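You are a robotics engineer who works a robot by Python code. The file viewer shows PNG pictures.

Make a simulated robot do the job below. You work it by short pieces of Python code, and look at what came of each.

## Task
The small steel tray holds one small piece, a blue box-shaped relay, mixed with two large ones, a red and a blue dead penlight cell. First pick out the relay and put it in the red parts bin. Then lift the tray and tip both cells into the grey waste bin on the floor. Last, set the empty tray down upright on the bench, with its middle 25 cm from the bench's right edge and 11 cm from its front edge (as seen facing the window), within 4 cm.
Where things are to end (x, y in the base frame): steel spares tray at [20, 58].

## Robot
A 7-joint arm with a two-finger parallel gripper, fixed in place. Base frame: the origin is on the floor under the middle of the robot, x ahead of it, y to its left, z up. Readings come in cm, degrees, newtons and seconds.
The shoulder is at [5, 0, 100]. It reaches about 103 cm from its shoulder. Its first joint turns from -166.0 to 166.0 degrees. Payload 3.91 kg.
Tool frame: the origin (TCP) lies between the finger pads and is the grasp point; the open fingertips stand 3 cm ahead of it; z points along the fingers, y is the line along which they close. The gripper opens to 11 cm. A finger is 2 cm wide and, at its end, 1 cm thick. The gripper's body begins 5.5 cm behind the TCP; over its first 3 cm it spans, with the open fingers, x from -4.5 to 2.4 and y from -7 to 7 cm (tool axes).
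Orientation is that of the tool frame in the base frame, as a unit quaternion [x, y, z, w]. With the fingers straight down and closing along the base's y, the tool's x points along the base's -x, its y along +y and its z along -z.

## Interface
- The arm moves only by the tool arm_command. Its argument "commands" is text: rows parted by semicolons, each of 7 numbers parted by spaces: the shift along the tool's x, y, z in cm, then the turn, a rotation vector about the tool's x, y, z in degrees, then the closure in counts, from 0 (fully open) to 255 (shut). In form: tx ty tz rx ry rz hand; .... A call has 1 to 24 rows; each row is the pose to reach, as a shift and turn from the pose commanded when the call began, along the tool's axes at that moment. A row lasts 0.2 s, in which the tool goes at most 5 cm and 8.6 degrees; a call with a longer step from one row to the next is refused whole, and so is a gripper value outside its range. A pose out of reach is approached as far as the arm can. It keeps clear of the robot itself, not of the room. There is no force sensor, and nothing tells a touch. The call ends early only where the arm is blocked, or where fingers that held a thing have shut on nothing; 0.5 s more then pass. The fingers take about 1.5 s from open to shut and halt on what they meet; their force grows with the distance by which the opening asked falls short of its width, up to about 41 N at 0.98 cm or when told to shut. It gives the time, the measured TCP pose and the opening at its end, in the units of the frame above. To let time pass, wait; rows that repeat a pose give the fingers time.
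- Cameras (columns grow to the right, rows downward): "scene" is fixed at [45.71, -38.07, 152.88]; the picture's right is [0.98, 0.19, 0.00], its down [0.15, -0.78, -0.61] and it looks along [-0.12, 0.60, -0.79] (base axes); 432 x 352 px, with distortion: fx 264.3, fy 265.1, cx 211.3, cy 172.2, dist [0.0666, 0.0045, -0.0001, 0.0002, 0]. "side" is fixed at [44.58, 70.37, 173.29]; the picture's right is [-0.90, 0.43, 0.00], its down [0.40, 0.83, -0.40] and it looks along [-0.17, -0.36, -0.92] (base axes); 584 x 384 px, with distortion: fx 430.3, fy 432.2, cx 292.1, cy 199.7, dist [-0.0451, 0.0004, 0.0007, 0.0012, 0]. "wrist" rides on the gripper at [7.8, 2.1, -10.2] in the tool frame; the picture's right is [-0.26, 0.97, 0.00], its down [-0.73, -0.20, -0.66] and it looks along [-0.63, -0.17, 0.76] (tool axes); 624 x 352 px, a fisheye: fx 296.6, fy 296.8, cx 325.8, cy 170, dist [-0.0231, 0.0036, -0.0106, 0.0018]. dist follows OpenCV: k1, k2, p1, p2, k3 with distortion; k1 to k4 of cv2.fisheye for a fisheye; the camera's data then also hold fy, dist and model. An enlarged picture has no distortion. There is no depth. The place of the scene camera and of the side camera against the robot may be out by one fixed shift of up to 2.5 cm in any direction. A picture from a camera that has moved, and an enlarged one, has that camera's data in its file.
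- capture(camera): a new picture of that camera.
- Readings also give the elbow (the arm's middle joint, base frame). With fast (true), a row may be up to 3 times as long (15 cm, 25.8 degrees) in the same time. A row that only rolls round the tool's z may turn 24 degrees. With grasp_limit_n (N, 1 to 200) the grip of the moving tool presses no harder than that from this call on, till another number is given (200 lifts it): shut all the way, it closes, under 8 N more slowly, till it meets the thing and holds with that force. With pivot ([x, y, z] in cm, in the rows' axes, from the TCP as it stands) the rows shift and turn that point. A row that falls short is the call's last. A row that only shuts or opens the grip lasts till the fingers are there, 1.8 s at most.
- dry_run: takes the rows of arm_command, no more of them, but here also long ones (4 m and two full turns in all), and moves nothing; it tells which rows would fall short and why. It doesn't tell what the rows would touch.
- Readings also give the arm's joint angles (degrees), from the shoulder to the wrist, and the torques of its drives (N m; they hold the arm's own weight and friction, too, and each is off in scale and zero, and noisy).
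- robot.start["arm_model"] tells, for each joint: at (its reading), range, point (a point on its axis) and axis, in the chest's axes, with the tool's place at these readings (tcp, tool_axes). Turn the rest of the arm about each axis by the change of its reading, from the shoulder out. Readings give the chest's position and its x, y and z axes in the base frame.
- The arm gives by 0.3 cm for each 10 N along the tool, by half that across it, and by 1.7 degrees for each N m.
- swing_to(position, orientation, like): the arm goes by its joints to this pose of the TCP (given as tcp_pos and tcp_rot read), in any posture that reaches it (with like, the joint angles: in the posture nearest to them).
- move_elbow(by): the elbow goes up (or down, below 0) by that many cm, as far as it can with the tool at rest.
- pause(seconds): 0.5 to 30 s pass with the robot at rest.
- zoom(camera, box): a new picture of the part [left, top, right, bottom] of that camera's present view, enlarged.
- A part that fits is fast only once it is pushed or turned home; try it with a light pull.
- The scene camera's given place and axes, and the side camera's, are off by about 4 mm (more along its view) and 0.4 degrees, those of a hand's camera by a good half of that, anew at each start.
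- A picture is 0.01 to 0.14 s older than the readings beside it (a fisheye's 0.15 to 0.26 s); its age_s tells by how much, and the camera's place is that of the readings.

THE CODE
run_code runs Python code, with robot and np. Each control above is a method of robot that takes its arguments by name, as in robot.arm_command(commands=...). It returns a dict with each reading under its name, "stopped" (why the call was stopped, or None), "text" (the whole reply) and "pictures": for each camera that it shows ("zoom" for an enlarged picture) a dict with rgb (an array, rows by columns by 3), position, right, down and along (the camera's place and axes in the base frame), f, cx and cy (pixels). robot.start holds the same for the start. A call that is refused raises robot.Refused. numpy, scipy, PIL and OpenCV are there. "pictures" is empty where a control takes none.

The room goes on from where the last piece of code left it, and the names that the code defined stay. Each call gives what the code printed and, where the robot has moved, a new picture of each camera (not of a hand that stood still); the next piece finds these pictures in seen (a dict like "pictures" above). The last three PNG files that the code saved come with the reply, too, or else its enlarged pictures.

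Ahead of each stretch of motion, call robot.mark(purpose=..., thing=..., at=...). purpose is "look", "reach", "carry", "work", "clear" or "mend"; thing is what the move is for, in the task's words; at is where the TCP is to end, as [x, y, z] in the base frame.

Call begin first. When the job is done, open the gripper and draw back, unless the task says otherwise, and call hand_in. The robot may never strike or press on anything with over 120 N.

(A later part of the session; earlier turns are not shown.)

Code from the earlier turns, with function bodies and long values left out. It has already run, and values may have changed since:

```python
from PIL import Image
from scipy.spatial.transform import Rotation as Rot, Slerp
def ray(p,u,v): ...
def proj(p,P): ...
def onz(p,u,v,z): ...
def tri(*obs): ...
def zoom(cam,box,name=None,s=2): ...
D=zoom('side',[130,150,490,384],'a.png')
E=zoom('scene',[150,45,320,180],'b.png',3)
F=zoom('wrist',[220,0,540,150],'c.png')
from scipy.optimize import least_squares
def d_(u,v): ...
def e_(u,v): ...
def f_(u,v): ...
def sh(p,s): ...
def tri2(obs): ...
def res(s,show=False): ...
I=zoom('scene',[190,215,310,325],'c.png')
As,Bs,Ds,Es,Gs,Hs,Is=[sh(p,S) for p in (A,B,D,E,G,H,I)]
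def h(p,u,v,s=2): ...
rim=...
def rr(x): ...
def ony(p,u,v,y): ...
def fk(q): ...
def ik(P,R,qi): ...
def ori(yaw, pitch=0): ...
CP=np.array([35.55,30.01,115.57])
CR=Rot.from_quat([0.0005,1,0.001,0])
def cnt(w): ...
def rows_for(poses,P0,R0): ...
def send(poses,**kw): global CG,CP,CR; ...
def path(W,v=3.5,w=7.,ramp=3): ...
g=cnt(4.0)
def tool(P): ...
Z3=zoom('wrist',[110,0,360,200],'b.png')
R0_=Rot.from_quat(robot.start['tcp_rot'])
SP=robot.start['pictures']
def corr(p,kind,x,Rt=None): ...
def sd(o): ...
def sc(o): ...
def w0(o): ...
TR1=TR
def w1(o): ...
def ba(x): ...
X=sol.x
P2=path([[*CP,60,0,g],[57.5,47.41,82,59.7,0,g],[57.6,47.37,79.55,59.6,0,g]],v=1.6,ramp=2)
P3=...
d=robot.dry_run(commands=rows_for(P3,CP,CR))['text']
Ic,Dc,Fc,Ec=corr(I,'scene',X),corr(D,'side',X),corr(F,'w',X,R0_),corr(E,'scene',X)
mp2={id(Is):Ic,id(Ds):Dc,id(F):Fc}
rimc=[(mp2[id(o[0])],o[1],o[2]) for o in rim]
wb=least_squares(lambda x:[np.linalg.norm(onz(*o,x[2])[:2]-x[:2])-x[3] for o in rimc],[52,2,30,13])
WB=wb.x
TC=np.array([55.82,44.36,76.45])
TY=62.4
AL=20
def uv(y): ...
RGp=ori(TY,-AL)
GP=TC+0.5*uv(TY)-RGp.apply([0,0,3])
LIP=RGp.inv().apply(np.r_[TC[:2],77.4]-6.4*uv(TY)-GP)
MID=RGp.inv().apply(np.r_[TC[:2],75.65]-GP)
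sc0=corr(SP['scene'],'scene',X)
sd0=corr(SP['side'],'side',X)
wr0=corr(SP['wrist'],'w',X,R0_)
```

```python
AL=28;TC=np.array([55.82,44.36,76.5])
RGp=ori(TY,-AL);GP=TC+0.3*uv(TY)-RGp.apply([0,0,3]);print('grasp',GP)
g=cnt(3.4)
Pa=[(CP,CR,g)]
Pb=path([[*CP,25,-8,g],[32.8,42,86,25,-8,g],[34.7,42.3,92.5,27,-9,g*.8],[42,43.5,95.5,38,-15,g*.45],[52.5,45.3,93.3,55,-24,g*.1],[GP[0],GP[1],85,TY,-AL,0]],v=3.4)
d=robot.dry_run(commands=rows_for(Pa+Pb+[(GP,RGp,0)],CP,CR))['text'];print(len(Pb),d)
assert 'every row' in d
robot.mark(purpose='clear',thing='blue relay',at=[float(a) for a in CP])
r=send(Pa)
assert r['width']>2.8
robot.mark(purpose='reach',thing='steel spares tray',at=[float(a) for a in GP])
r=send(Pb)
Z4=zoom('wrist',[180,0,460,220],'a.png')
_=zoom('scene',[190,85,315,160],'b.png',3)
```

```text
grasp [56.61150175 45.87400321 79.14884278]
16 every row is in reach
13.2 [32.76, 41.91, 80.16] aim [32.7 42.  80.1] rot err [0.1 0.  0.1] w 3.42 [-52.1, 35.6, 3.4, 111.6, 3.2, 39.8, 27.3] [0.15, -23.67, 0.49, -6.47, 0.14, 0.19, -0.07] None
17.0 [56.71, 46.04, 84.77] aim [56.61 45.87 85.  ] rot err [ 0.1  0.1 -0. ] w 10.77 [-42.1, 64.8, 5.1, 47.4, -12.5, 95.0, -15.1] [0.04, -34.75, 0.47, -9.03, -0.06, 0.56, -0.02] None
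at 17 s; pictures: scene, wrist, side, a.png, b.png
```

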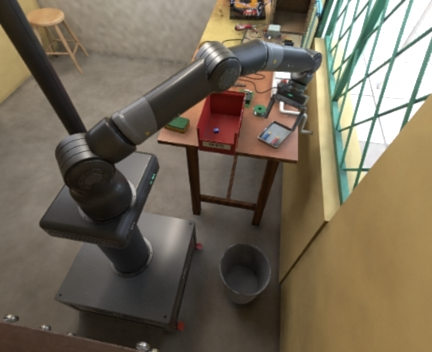

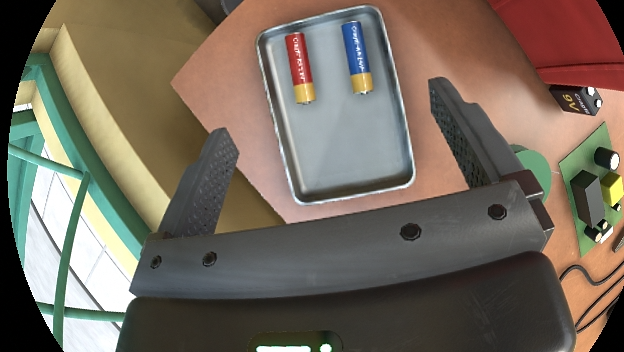

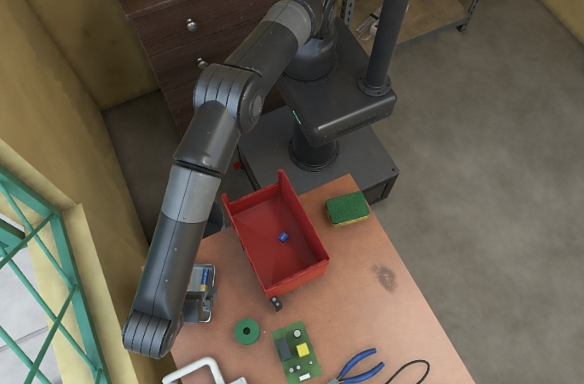

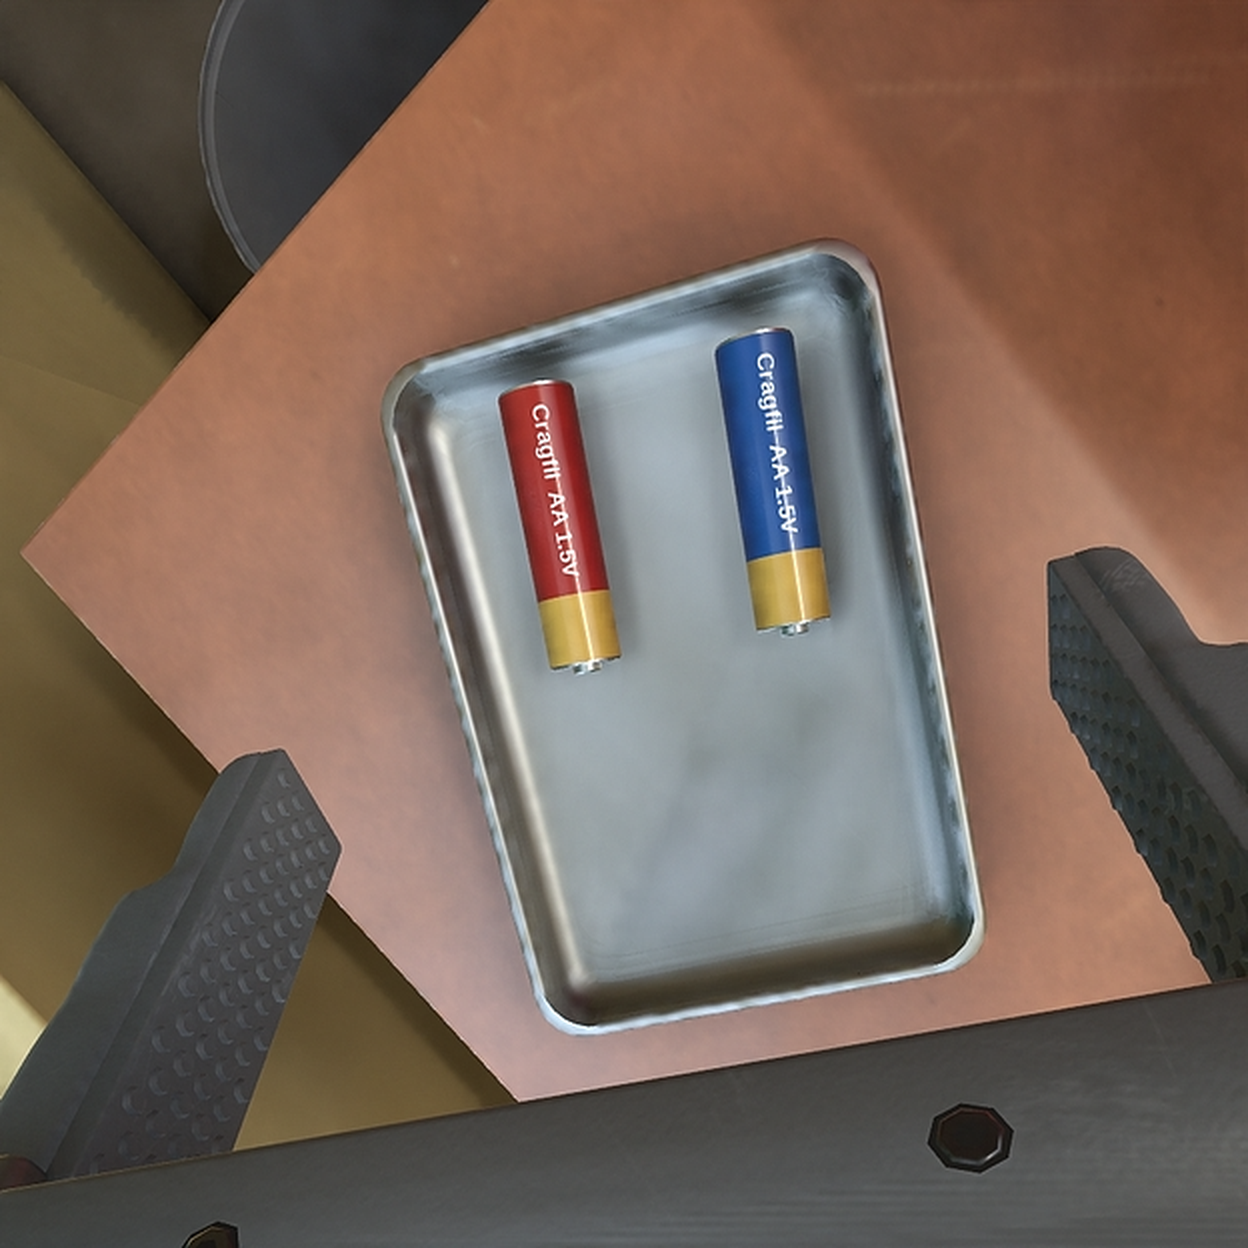

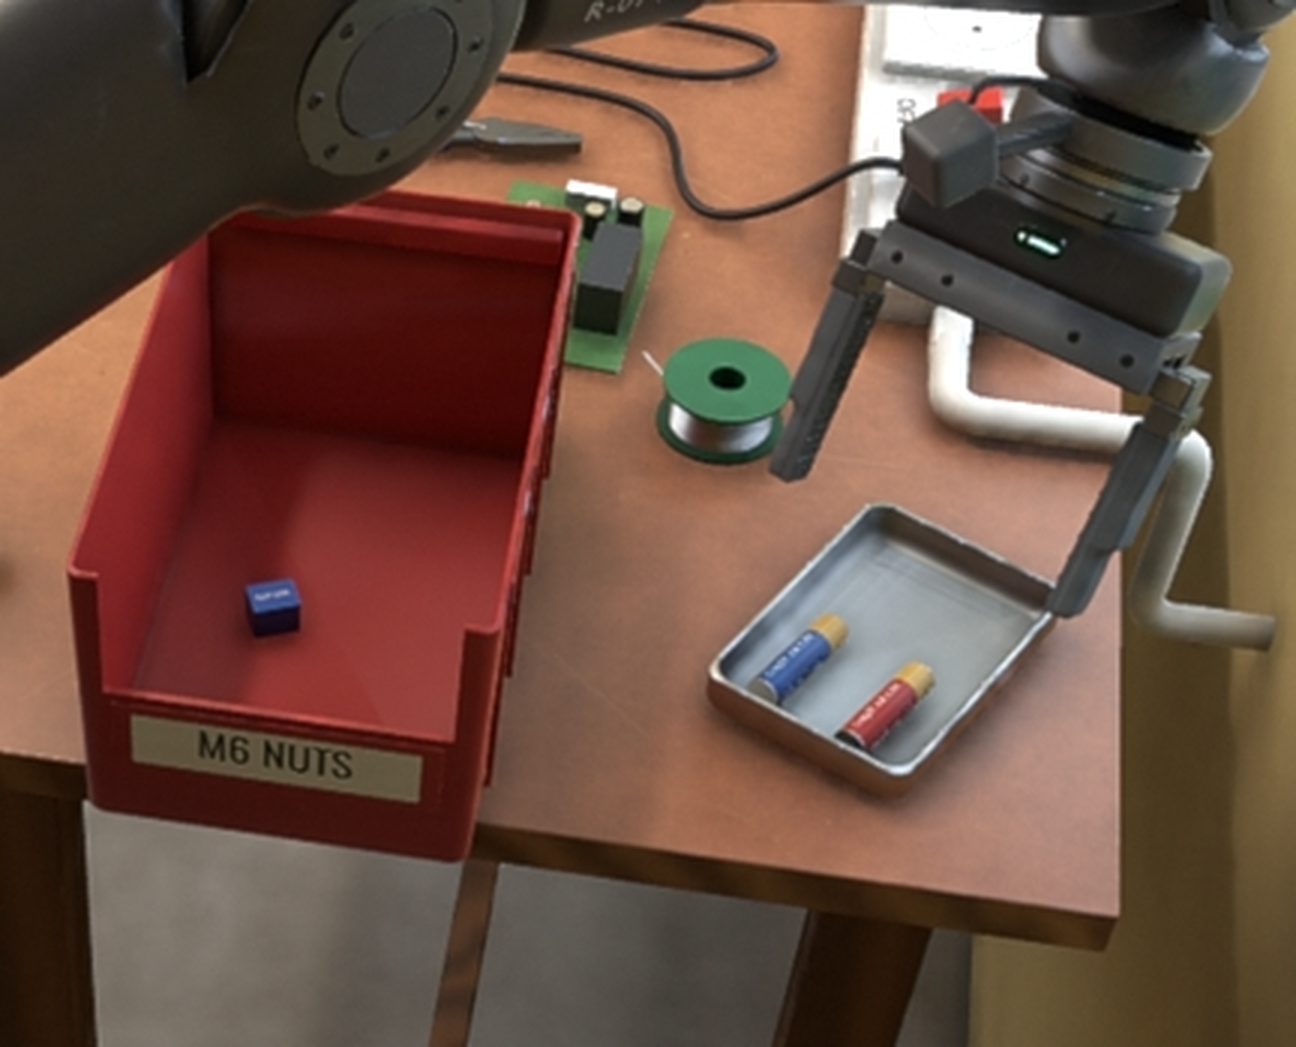

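```python
Z4c=corr(Z4,'w',X,Rot.from_quat(r['tcp_rot']))
edges={'-u':[h(Z4c,450,352),h(Z4c,790,252)],'+u':[h(Z4c,620,1025),h(Z4c,920,972)],'+v':[h(Z4c,882,330),h(Z4c,975,890)],'-v':[h(Z4c,393,460),h(Z4c,531,960)]}
x=least_squares(lambda y:rr([y[0],y[1],77.34,*y[2:]]),[55,44,60,13,9]);print(x.x,x.fun.round(2))
Z3c=corr(Z3,'w',X,TR1)
print(tri(h(Z4c,21,552),h(Z3c,167,377)),tri(h(Z4c,541,412),h(Z3c,780,153)),tri(h(Z4c,766,361),h(Z3c,1060,54)))
```

```text
[55.7537186  44.36970091 62.28610007 13.0079439   8.9287877 ] [ 0.03 -0.03 -0.01  0.01  0.02 -0.02  0.04 -0.04]
(array([65.02, 33.04, 75.78]), [0.02, 0.02]) (array([54.77, 39.16, 77.72]), [0.03, 0.03]) (array([51.36, 41.2 , 77.76]), [0.06, 0.06])
at 17 s; pictures: none, as the robot has not moved
```

```python
GP=np.array([56.52,45.78,79.42])
robot.mark(purpose='reach',thing='steel spares tray',at=GP.tolist())
Pc=path([[*CP,TY,-AL,0],[*GP,TY,-AL,0]],v=1.6,ramp=2)
Pc.append((Pc[-1][0],Pc[-1][1],255))
r=send(Pc,grasp_limit_n=30)
rG=r
Z5=zoom('wrist',[170,0,480,240],'a.png')
_=zoom('scene',[250,95,315,152],'b.png',2)
```

```text
19.8 [56.48, 45.76, 79.42] aim [56.52 45.78 79.42] rot err [ 0.1  0.1 -0.2] w 8.95 [-42.1, 68.5, 5.0, 48.0, -12.6, 90.8, -14.4] [-0.17, -33.58, 0.73, -9.19, -0.04, 0.49, -0.09] None
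at 20 s; pictures: scene, wrist, side, a.png, b.png
```

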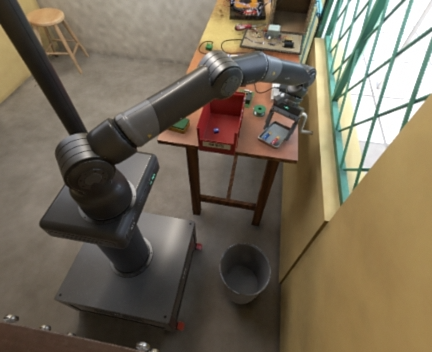

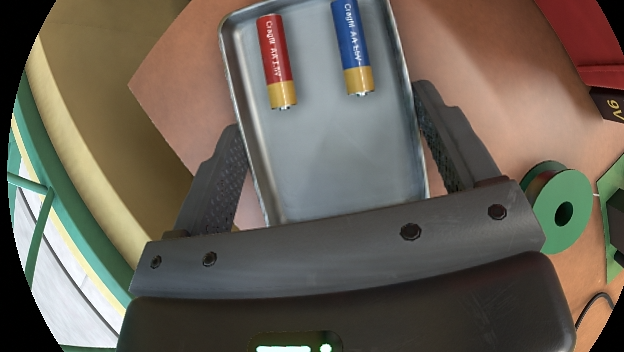

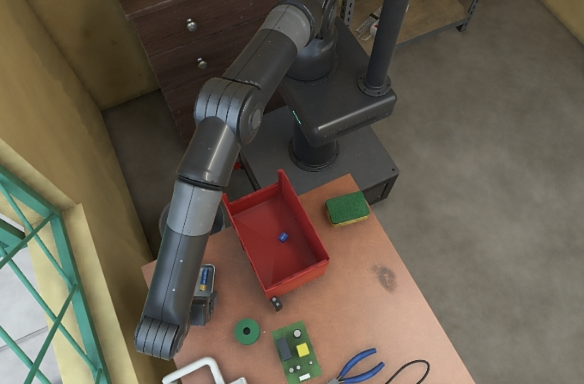

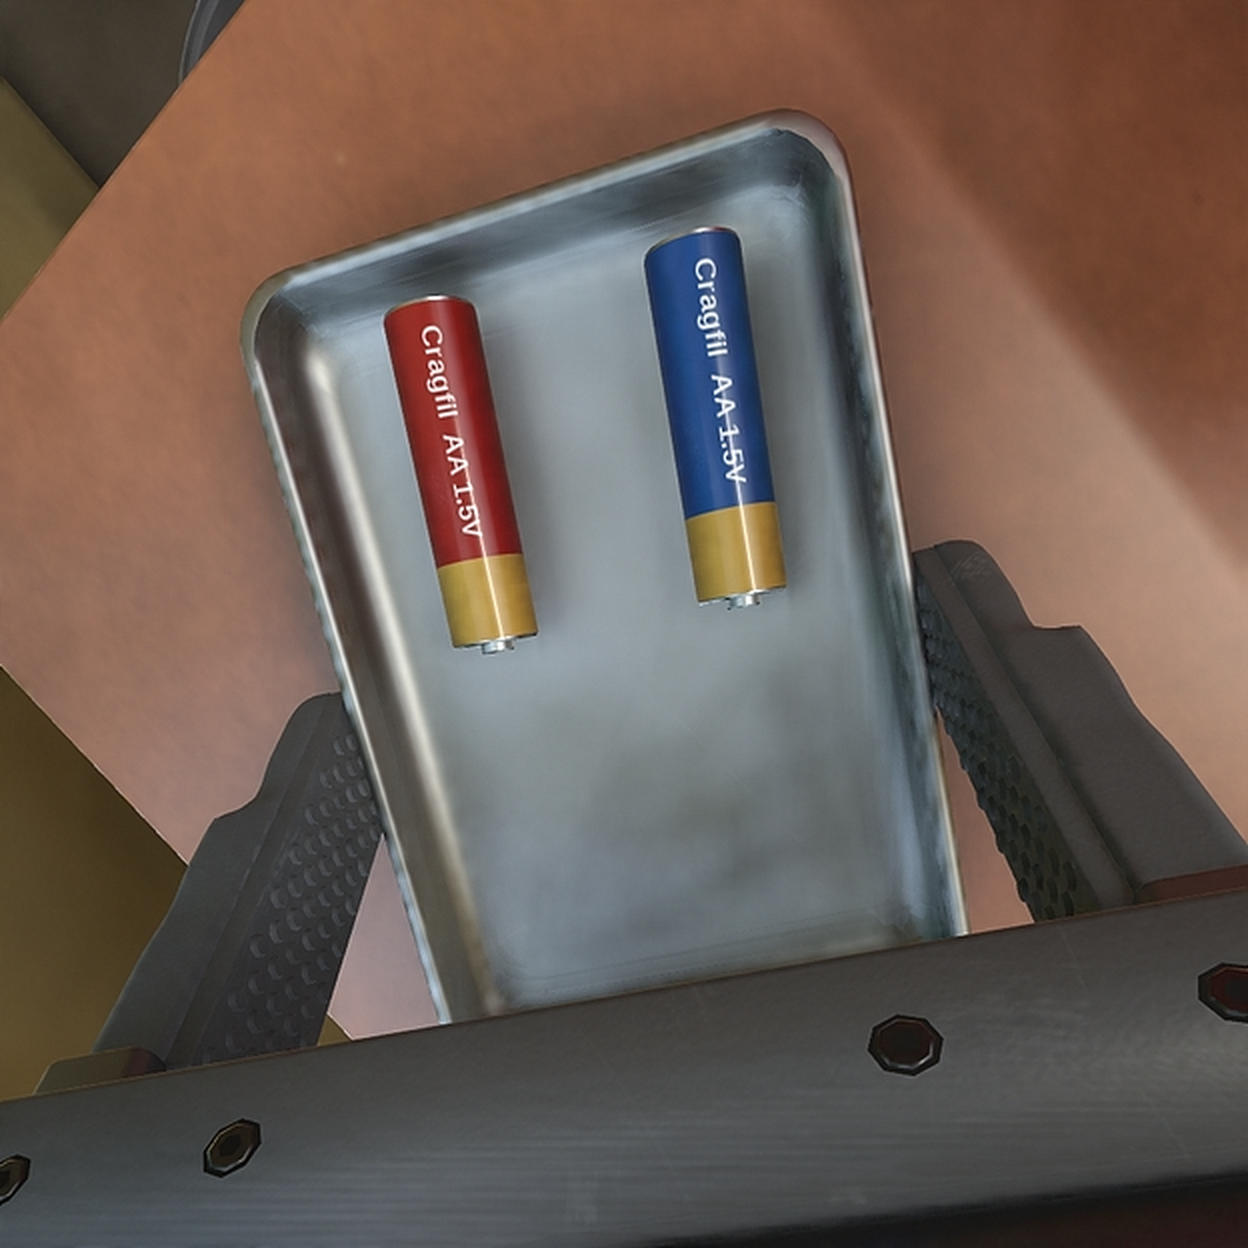

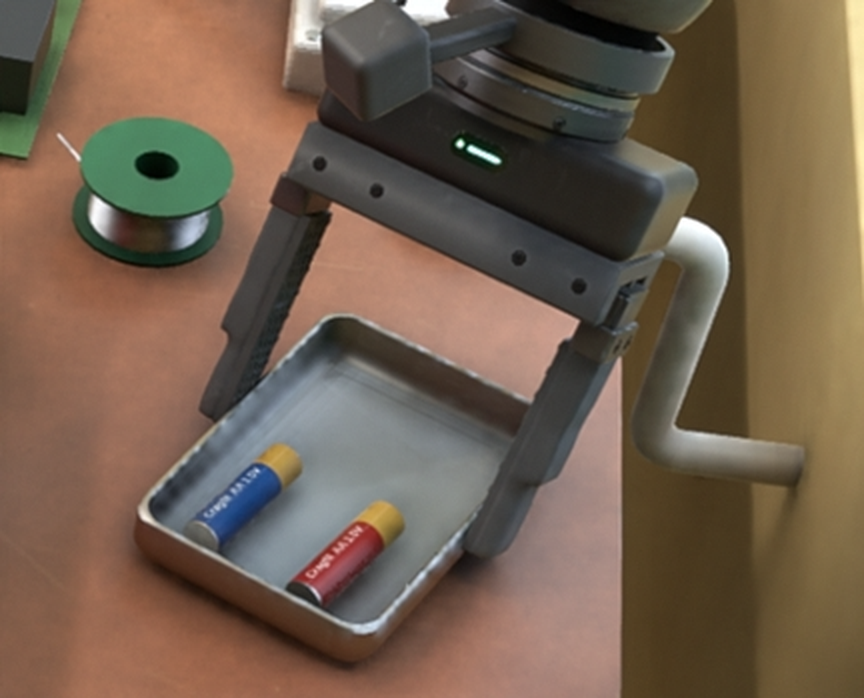

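```python
LIP=RGp.inv().apply(np.array([55.77,44.37,77.5])-6.45*uv(TY)-GP);MID=RGp.inv().apply(np.array([55.77,44.37,75.75])-GP)
robot.mark(purpose='carry',thing='steel spares tray to the grey waste bin',at=[55.5,9.5,46])
r=send(path([[*CP,TY,-AL,255],[56.5,45.5,82,TY,-AL,255],[56.4,43.5,84.5,TY,-AL,255]],v=2,ramp=2))
Z6=zoom('wrist',[170,0,480,240])
Image.fromarray(np.hstack([Z5['rgb'],Z6['rgb']])).save('a.png')
```

```text
21.2 [56.42, 43.5, 84.37] aim [56.4 43.5 84.5] rot err [-0.   0.1 -0.1] w 8.95 [-40.7, 61.3, 5.0, 55.1, -12.7, 90.7, -15.3] [0.01, -33.75, 0.43, -9.76, -0.11, 0.88, -0.1] None
at 21 s; pictures: scene, wrist, side, a.png
```

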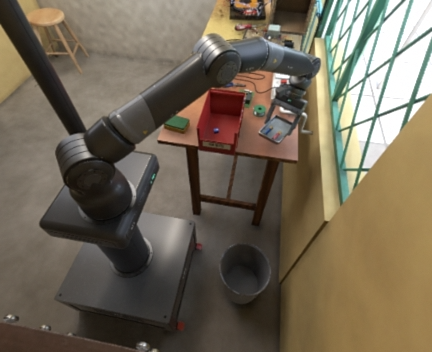

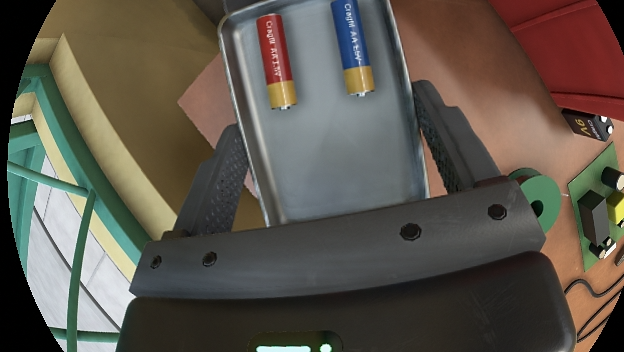

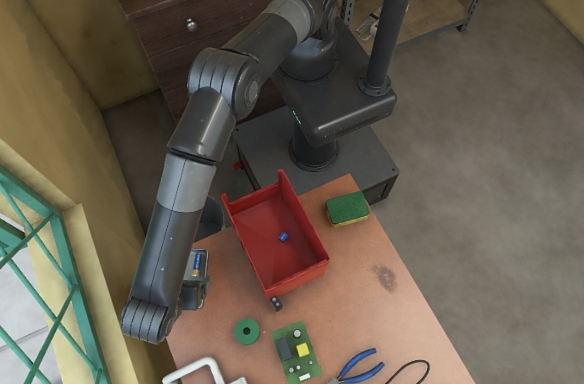

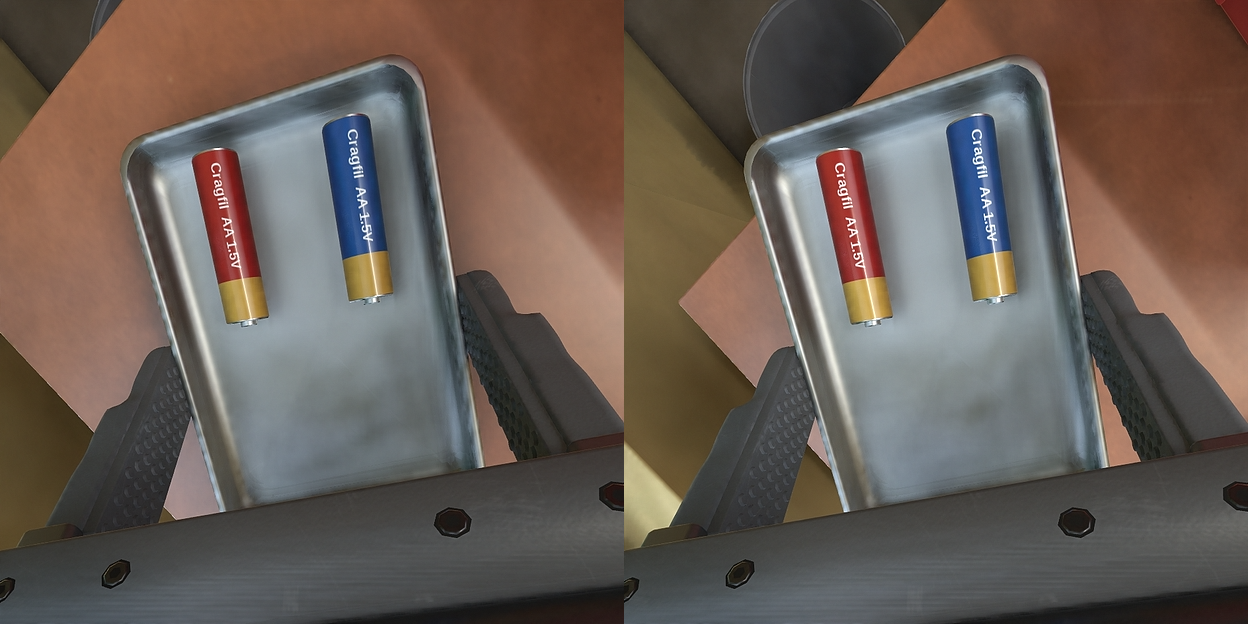

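```python
Cw=np.r_[WB[:2],0]
def pourW(yaw,z=43.5,dx=0):
    u=uv(yaw);W=[]
    for th,k,d in ((0,6,dx),(30,4.6,dx),(60,2.8,dx*.6),(90,0.6,dx*.2),(110,-2,0),(130,-4.2,0)):
        W.append([*(Cw+k*u+[d,0,z]),yaw,th-AL,255])
    return W
def poses(W): return [(np.array(w[:3]),ori(w[3],w[4]),255) for w in W]
for yaw,dx in ((25,0),(35,0),(35,-5),(45,0),(45,-5),(55,-5),(62,0),(62,-5)):
    W=pourW(yaw,dx=dx)
    pre=[[55,16,83,(yaw+TY)/2,-AL,255],[W[0][0],10,68,yaw,-AL,255]]
    ps=poses(pre+W)
    out=[robot.dry_run(commands=rows_for(ps,CP,CR))['text']]
    for s in (1,-1):
        pr=[(ps[-1][0],ps[-1][1]*Rot.from_euler('z',s*a,degrees=True),255) for a in (15,30,45,60,90,120)]
        try: out.append(robot.dry_run(commands=rows_for(ps+pr,CP,CR))['text'][:90])
        except robot.Refused as e: out.append(str(e))
    q=np.array([-24,62,-6,101,-14,33,-28.])
    for P,R,_ in ps[2:]: q,e=ik(P,R,q)
    print(yaw,dx,q.round(0),out)
```

```text
25 0 [  17.  116.    4.   84.  -49. -113.  -17.] ['every row is in reach', 'would fall short: row 14 (row 14: joint 2, 6 at its end (1 is at the shoulder); short by 0', 'every row is in reach']
35 0 [  27.  115.    7.   81.  -68. -102.  -18.] ['every row is in reach', 'every row is in reach', 'every row is in reach']
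35 -5 [  24.  115.    5.   81.  -65. -105.  -17.] ['every row is in reach', 'every row is in reach', 'every row is in reach']
45 0 [ 34. 115.  10.  77. -84. -94. -13.] ['every row is in reach', 'every row is in reach', 'every row is in reach']
45 -5 [ 30. 115.   7.  77. -80. -98. -13.] ['every row is in reach', 'every row is in reach', 'every row is in reach']
55 -5 [ 33. 115.   9.  71. -92. -93.  -6.] ['every row is in reach', 'every row is in reach', 'every row is in reach']
62 0 [  37.  115.   13.   67. -104.  -90.    0.] ['every row is in reach', 'every row is in reach', 'every row is in reach']
62 -5 [ 33. 115.  10.  67. -99. -93.  -0.] ['every row is in reach', 'every row is in reach', 'every row is in reach']
at 21 s; pictures: scene, wrist, side
```

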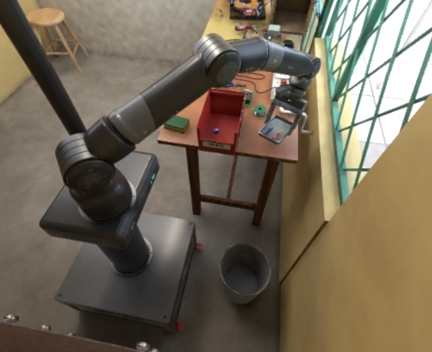

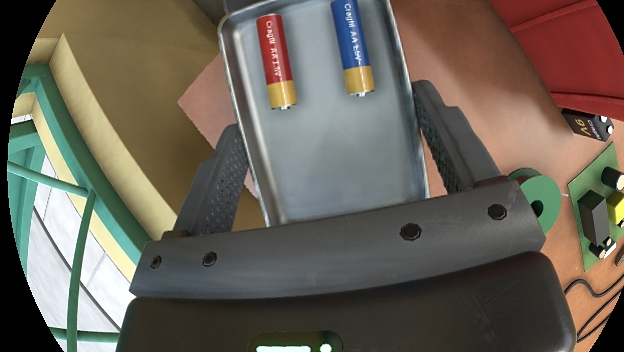

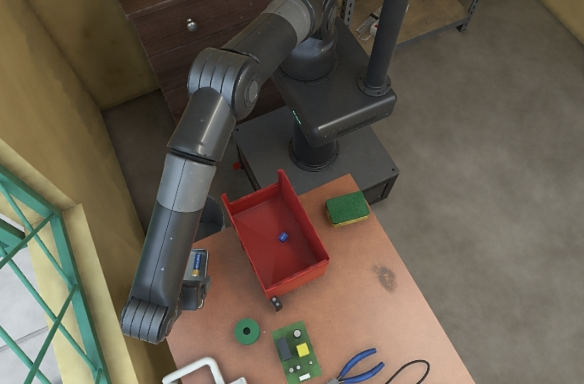

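```python
PW=pourW(45,dx=-4);print(np.round(PW,1))
Pd=path([[*CP,TY,-AL,255],[55.3,27,85,58,-AL,255],[54.2,14,79.5,52,-AL,255],[53.6,9.8,66,47,-AL,255],PW[0]],v=3.4,ramp=4)
d=robot.dry_run(commands=rows_for(Pd,CP,CR))['text'];print(len(Pd),d)
assert 'every row' in d
robot.mark(purpose='carry',thing='steel spares tray to the grey waste bin',at=[float(a) for a in PW[0][:3]])
r=send(Pd);print(r['elbow'])
Z7=zoom('wrist',[120,0,530,260],'a.png')
```

```text
[[ 53.5   9.5  43.5  45.  -28.  255. ]
 [ 52.5   8.5  43.5  45.    2.  255. ]
 [ 52.9   7.3  43.5  45.   32.  255. ]
 [ 52.9   5.7  43.5  45.   62.  255. ]
 [ 51.9   3.9  43.5  45.   82.  255. ]
 [ 50.3   2.3  43.5  45.  102.  255. ]]
24 every row is in reach
26.4 [53.72, 9.49, 43.42] aim [53.52  9.53 43.5 ] rot err [0.1 0.1 0.2] w 8.95 [-19.2, 86.7, -3.9, 76.1, -12.2, 43.1, -16.2] [0.37, -30.47, -1.57, -3.35, -0.16, 0.77, -0.1] None
[44.93, 13.24, 98.43]
at 26 s; pictures: scene, wrist, side, a.png
```

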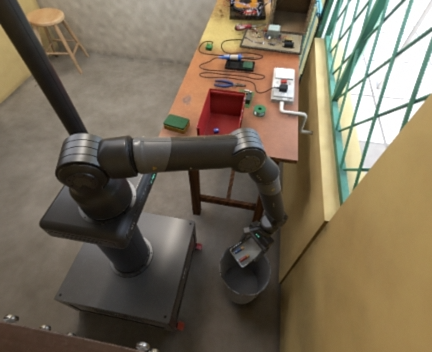

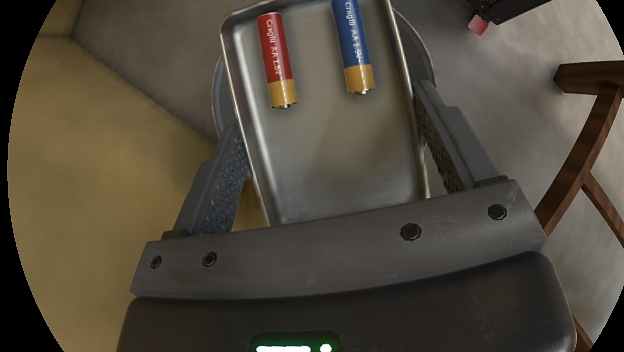

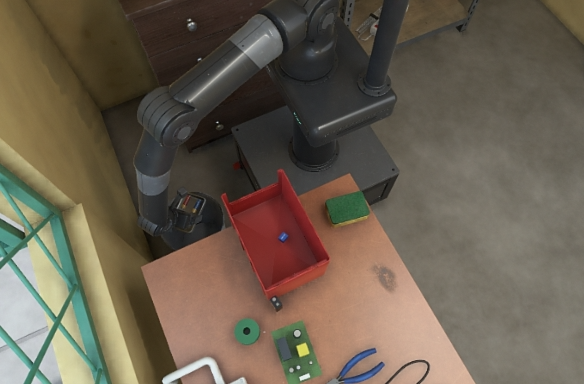

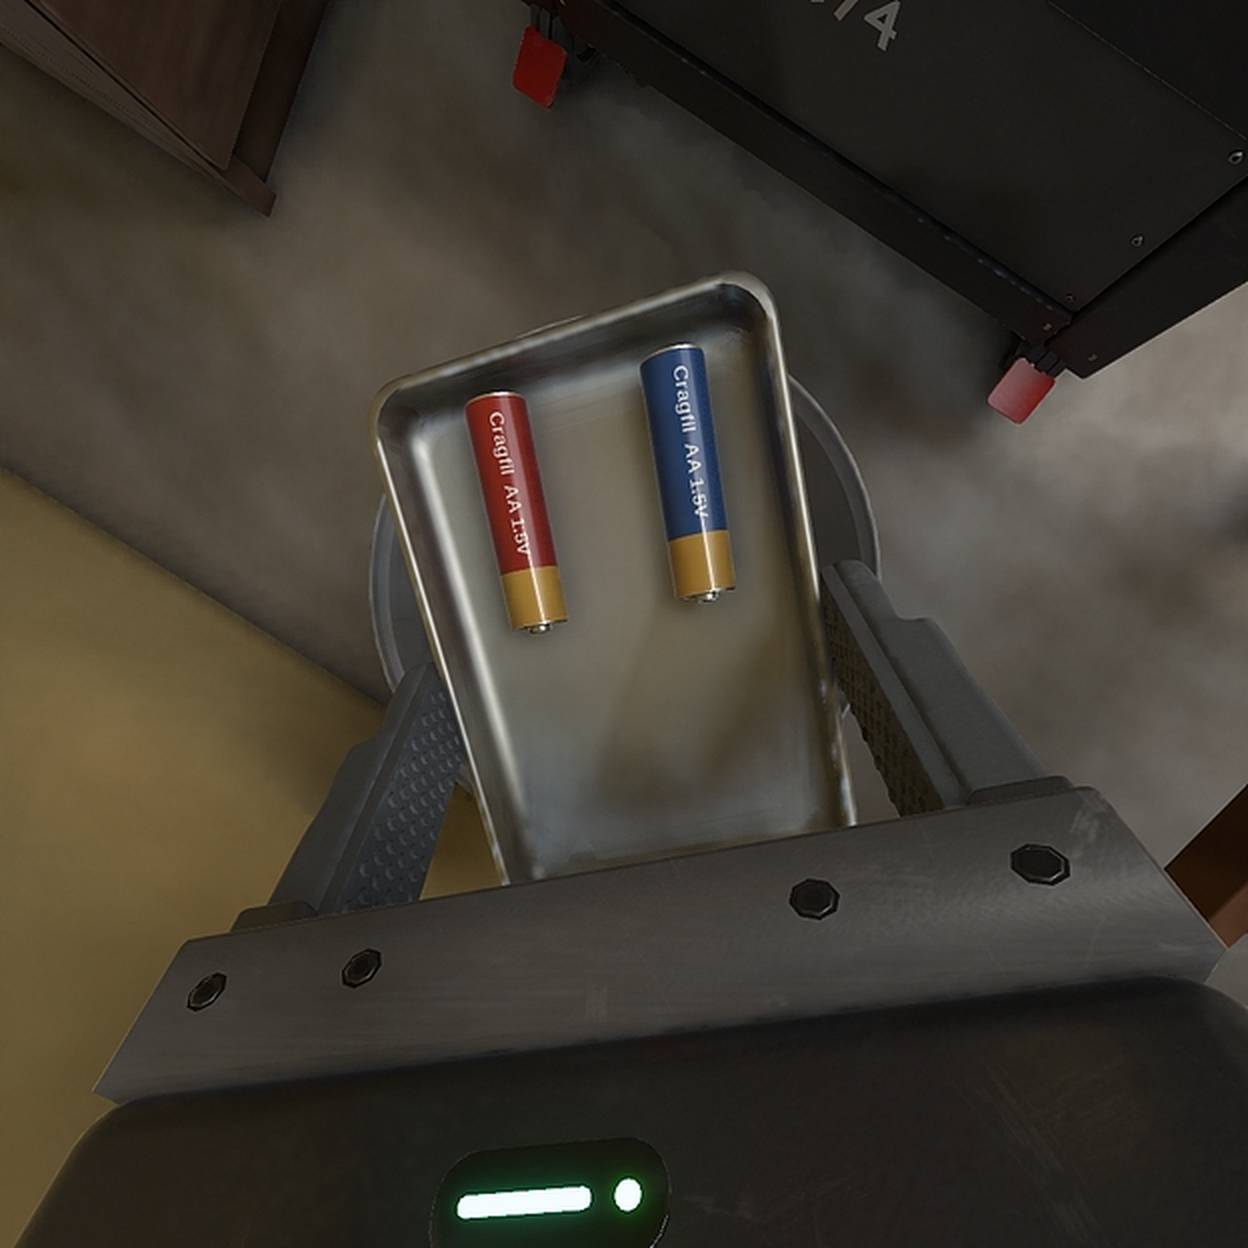

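```python
Z7c=corr(Z7,'w',X,Rot.from_quat(r['tcp_rot']))
r7=[h(Z7c,*q) for q in [(384,497),(370,590),(388,695),(465,792),(792,378),(850,450),(880,560),(848,710),(550,324)]]
wb=least_squares(lambda x:[np.linalg.norm(onz(*o,x[2])[:2]-x[:2])-x[3] for o in rimc+r7+r7],WB);print('waste',wb.x,np.abs(wb.fun).max())
Pe=path(PW,v=3,w=6.3,ramp=3)
d=robot.dry_run(commands=rows_for(Pe,CP,CR))['text'];print(len(Pe),d)
print('lowest camera',min((P+R.apply([11,2,-11]))[2] for P,R,_ in Pe))
assert 'every row' in d and np.linalg.norm(wb.x[:2]-WB[:2])<1.5 and wb.x[2]<28.5
robot.mark(purpose='work',thing='tip both cells into the grey waste bin',at=[float(a) for a in PW[-1][:3]])
r=send(Pe);print(r['elbow'])
_=zoom('scene',[180,205,310,325],'a.png')
_=zoom('side',[145,175,245,265],'b.png')
_=zoom('wrist',[120,0,530,260],'c.png')
```

```text
waste [53.2283129   5.50210384 26.09704265 12.01196907] 0.5152912939458218
24 every row is in reach
lowest camera 30.45334779293278
31.6 [50.31, 2.44, 43.35] aim [50.31  2.32 43.5 ] rot err [-0.  -0.1  0.2] w 8.95 [38.7, 116.3, 14.4, 76.2, -90.1, -89.2, -13.2] [0.42, -21.95, 4.33, 0.67, -0.16, -1.38, -0.03] None
[33.63, -21.65, 77.92]
at 32 s; pictures: scene, wrist, side, a.png, b.png, c.png
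```

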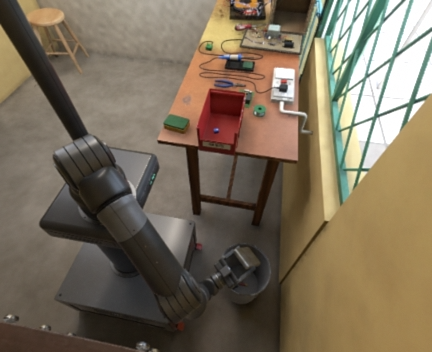

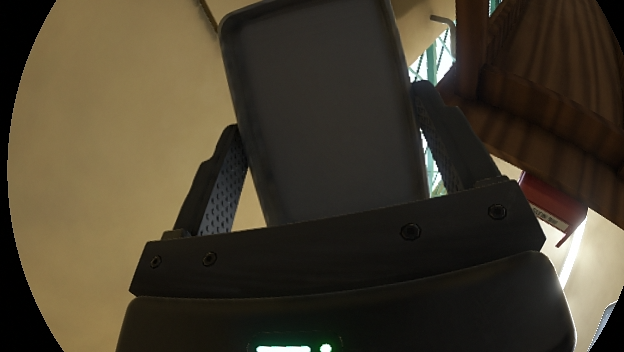

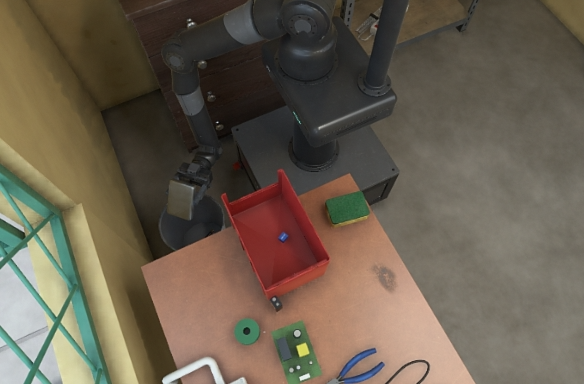

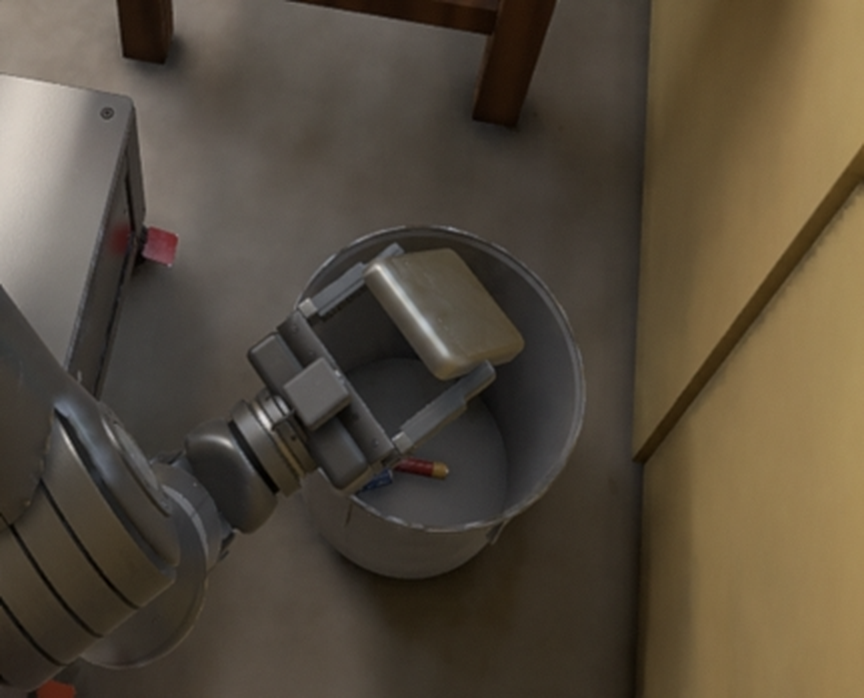

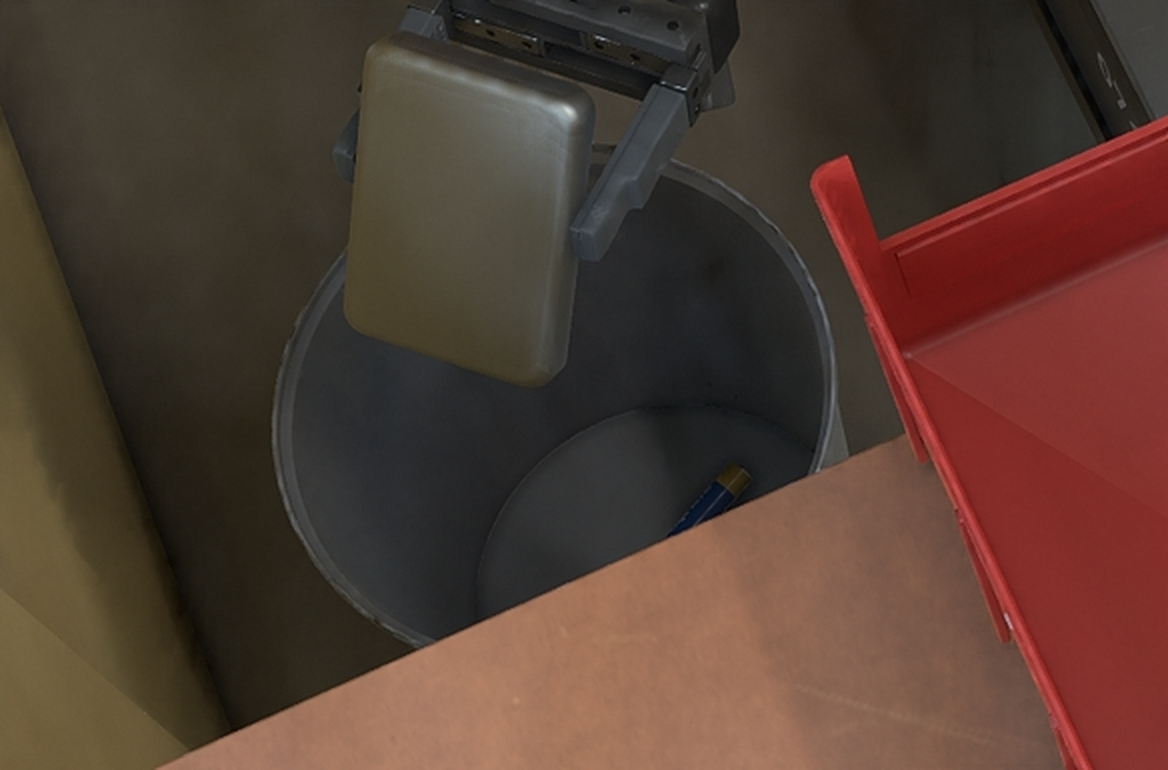

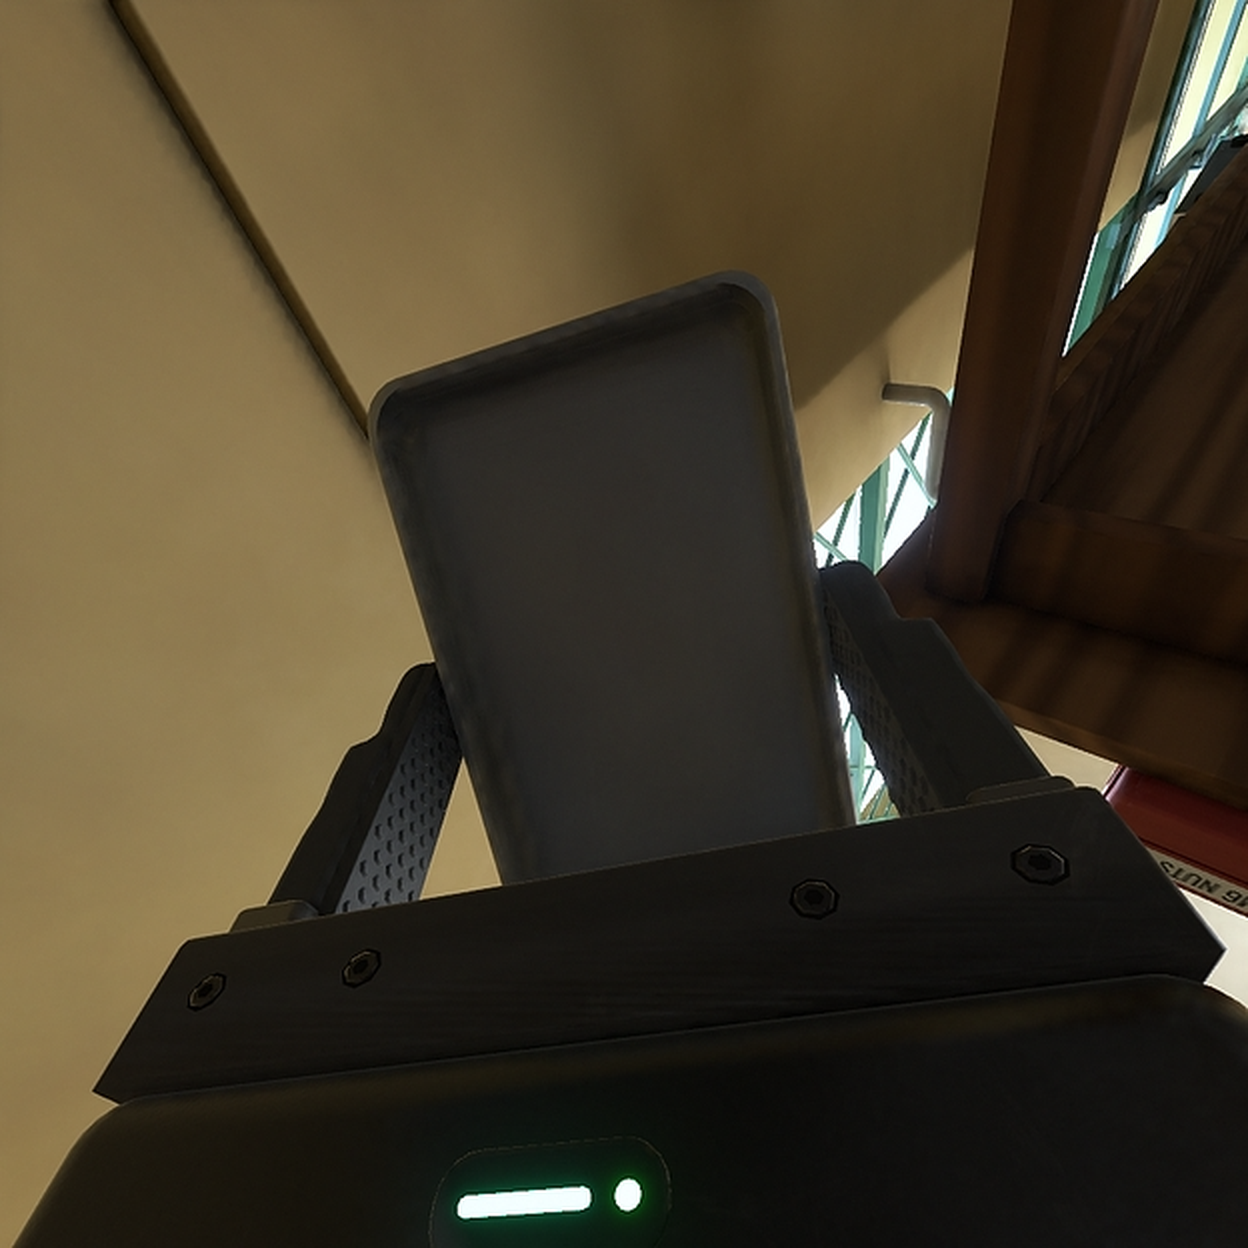

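```python
FY=80;RF=ori(FY,-AL);FP=np.array([19.8,58.1,75.75])-RF.apply(MID);print(FP)
WR=[[*CP,45,102,255],[51.8,5.5,52,45,52,255],[52,8,64,45,7,255],[50.5,12,84,49,-20,255],[45,23,97.5,58,-AL,255],[34,43,99.5,70,-AL,255],[22.5,58,96,78.5,-AL,255],[FP[0]+.1,FP[1],89,FY,-AL,255],[FP[0],FP[1],82.5,FY,-AL,255]]
Pf=path(WR,v=4.3,w=8,ramp=3);print(len(Pf))
body=[MID+RGp.inv().apply(a*uv(TY)+b*uv(TY+90)) for a in np.linspace(-6.5,6.5,7) for b in np.linspace(-4.6,4.6,5)]
body+=[np.array([a,b,c]) for a in (-2.4,2.4) for b in (-6.3,0,6.3) for c in (-5.5,-8,-11)]+[np.array([a,b,c]) for a in (-1,1) for b in (-6.8,6.8) for c in (3,0,-3,-6)]+[np.array([10,2,-10]),np.array([-4.5,0,-6.5]),np.array([-6,0,-20]),np.array([0,6,-20])]
body=np.array(body)
boxes={'bench':([8.5,32.8,60],[65.3,200,75.8]),'redbin':([26.2,30,75],[41.8,53.8,88.5]),'sponge':([9.5,37,75],[20.2,46.2,79.3])}
def clear(ps):
    for n,(lo,hi) in boxes.items():
        ds=[np.linalg.norm(np.maximum(0,np.maximum(lo-(P+R.apply(body)),(P+R.apply(body))-hi)),axis=1).min() for P,R,_ in ps]
        print(n,round(min(ds),1),int(np.argmin(ds)))
clear(Pf)
Pf1=path(WR[:4],v=4.3,w=8,ramp=2);Pf2=path(WR[3:],v=4,w=8,ramp=3);print(len(Pf1),len(Pf2));clear(Pf1);clear(Pf2)
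print(robot.dry_run(commands=rows_for(poses(WR[1:]),CP,CR))['text'])
print(robot.dry_run(commands=rows_for(Pf1,CP,CR))['text'])
for s in (1,-1):
    pr=[(Pf1[-1][0],Pf1[-1][1]*Rot.from_euler('z',s*a,degrees=True),255) for a in (60,120)]
    print(robot.dry_run(commands=rows_for(Pf1+pr,CP,CR))['text'])
```

```text
[20.08855145 59.67077626 79.42      ]
38
bench 3.0 37
redbin 1.8 33
sponge 5.2 37
19 22
bench 14.5 16
redbin 12.6 18
sponge 32.5 18
bench 3.0 21
redbin 1.9 17
sponge 5.2 21
every row is in reach
every row is in reach
every row is in reach
every row is in reach
at 32 s; pictures: scene, wrist, side
```

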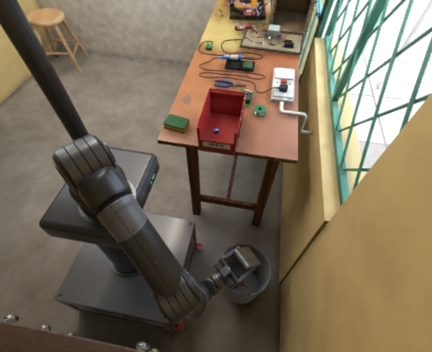

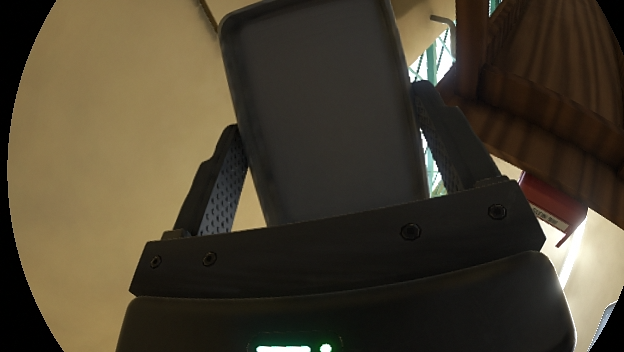

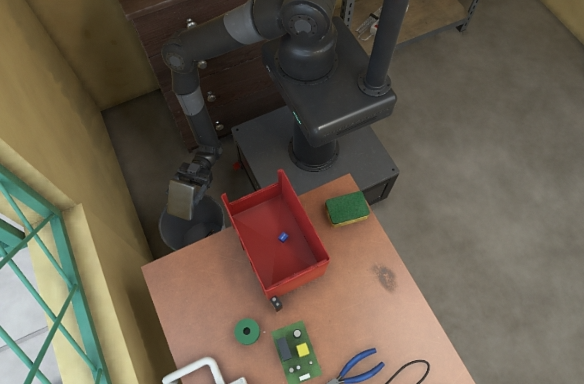

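```python
FY=76;RF=ori(FY,-AL);FP=np.array([19.7,58.2,75.75])-RF.apply(MID);print(FP)
WR=[[*CP,45,102,255],[51.8,5.5,52,45,52,255],[52,8,64,45,7,255],[50.5,12,84,49,-20,255],[45,23,97.5,58,-AL,255],[33,43,99.5,68,-AL,255],[21.8,58,96.5,75,-AL,255],[FP[0],FP[1],90,FY,-AL,255],[FP[0],FP[1],82.5,FY,-AL,255]]
Pf1=path(WR[:5],v=4.3,w=7.8,ramp=2);Pf2=path(WR[4:],v=3.8,w=8,ramp=3);print(len(Pf1),len(Pf2));clear(Pf1);clear(Pf2)
assert len(Pf1)<=24 and 'every row' in robot.dry_run(commands=rows_for(Pf1,CP,CR))['text']
robot.mark(purpose='carry',thing='empty steel spares tray to its place on the bench',at=FP.tolist())
r=send(Pf1)
assert not r['stopped'] and r['width']>8.5 and np.linalg.norm(r['tcp_pos']-CP)<1 and abs(r['joint angles'][4])<90
r=send(Pf2)
Z8=zoom('wrist',[170,0,480,240])
Image.fromarray(np.hstack([Z5['rgb'],Z8['rgb']])).save('a.png')
L3=zoom('scene',[160,55,240,135],'b.png',3)
L4=zoom('side',[295,235,405,335],'c.png',2)
```

```text
[20.09742037 59.7468216  79.42      ]
24 19
bench 14.7 17
redbin 5.4 22
sponge 26.4 23
bench 3.0 18
redbin 2.1 15
sponge 5.1 18
36.8 [45.13, 22.9, 97.47] aim [45.  23.  97.5] rot err [ 0.2 -0.3  0.1] w 8.95 [-25.6, 24.2, 11.1, 103.6, -14.5, 79.3, -15.0] [0.48, -21.46, 1.03, -8.3, -0.04, 0.66, -0.11] None
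41.0 [20.09, 59.64, 82.34] aim [20.1  59.75 82.5 ] rot err [ 0.4 -0.1 -0.1] w 8.95 [-63.8, 56.5, 21.3, 71.8, -15.6, 82.7, 10.5] [-0.37, -31.72, 3.58, -8.27, 0.16, 0.81, -0.1] None
at 41 s; pictures: scene, wrist, side, a.png, b.png, c.png
```

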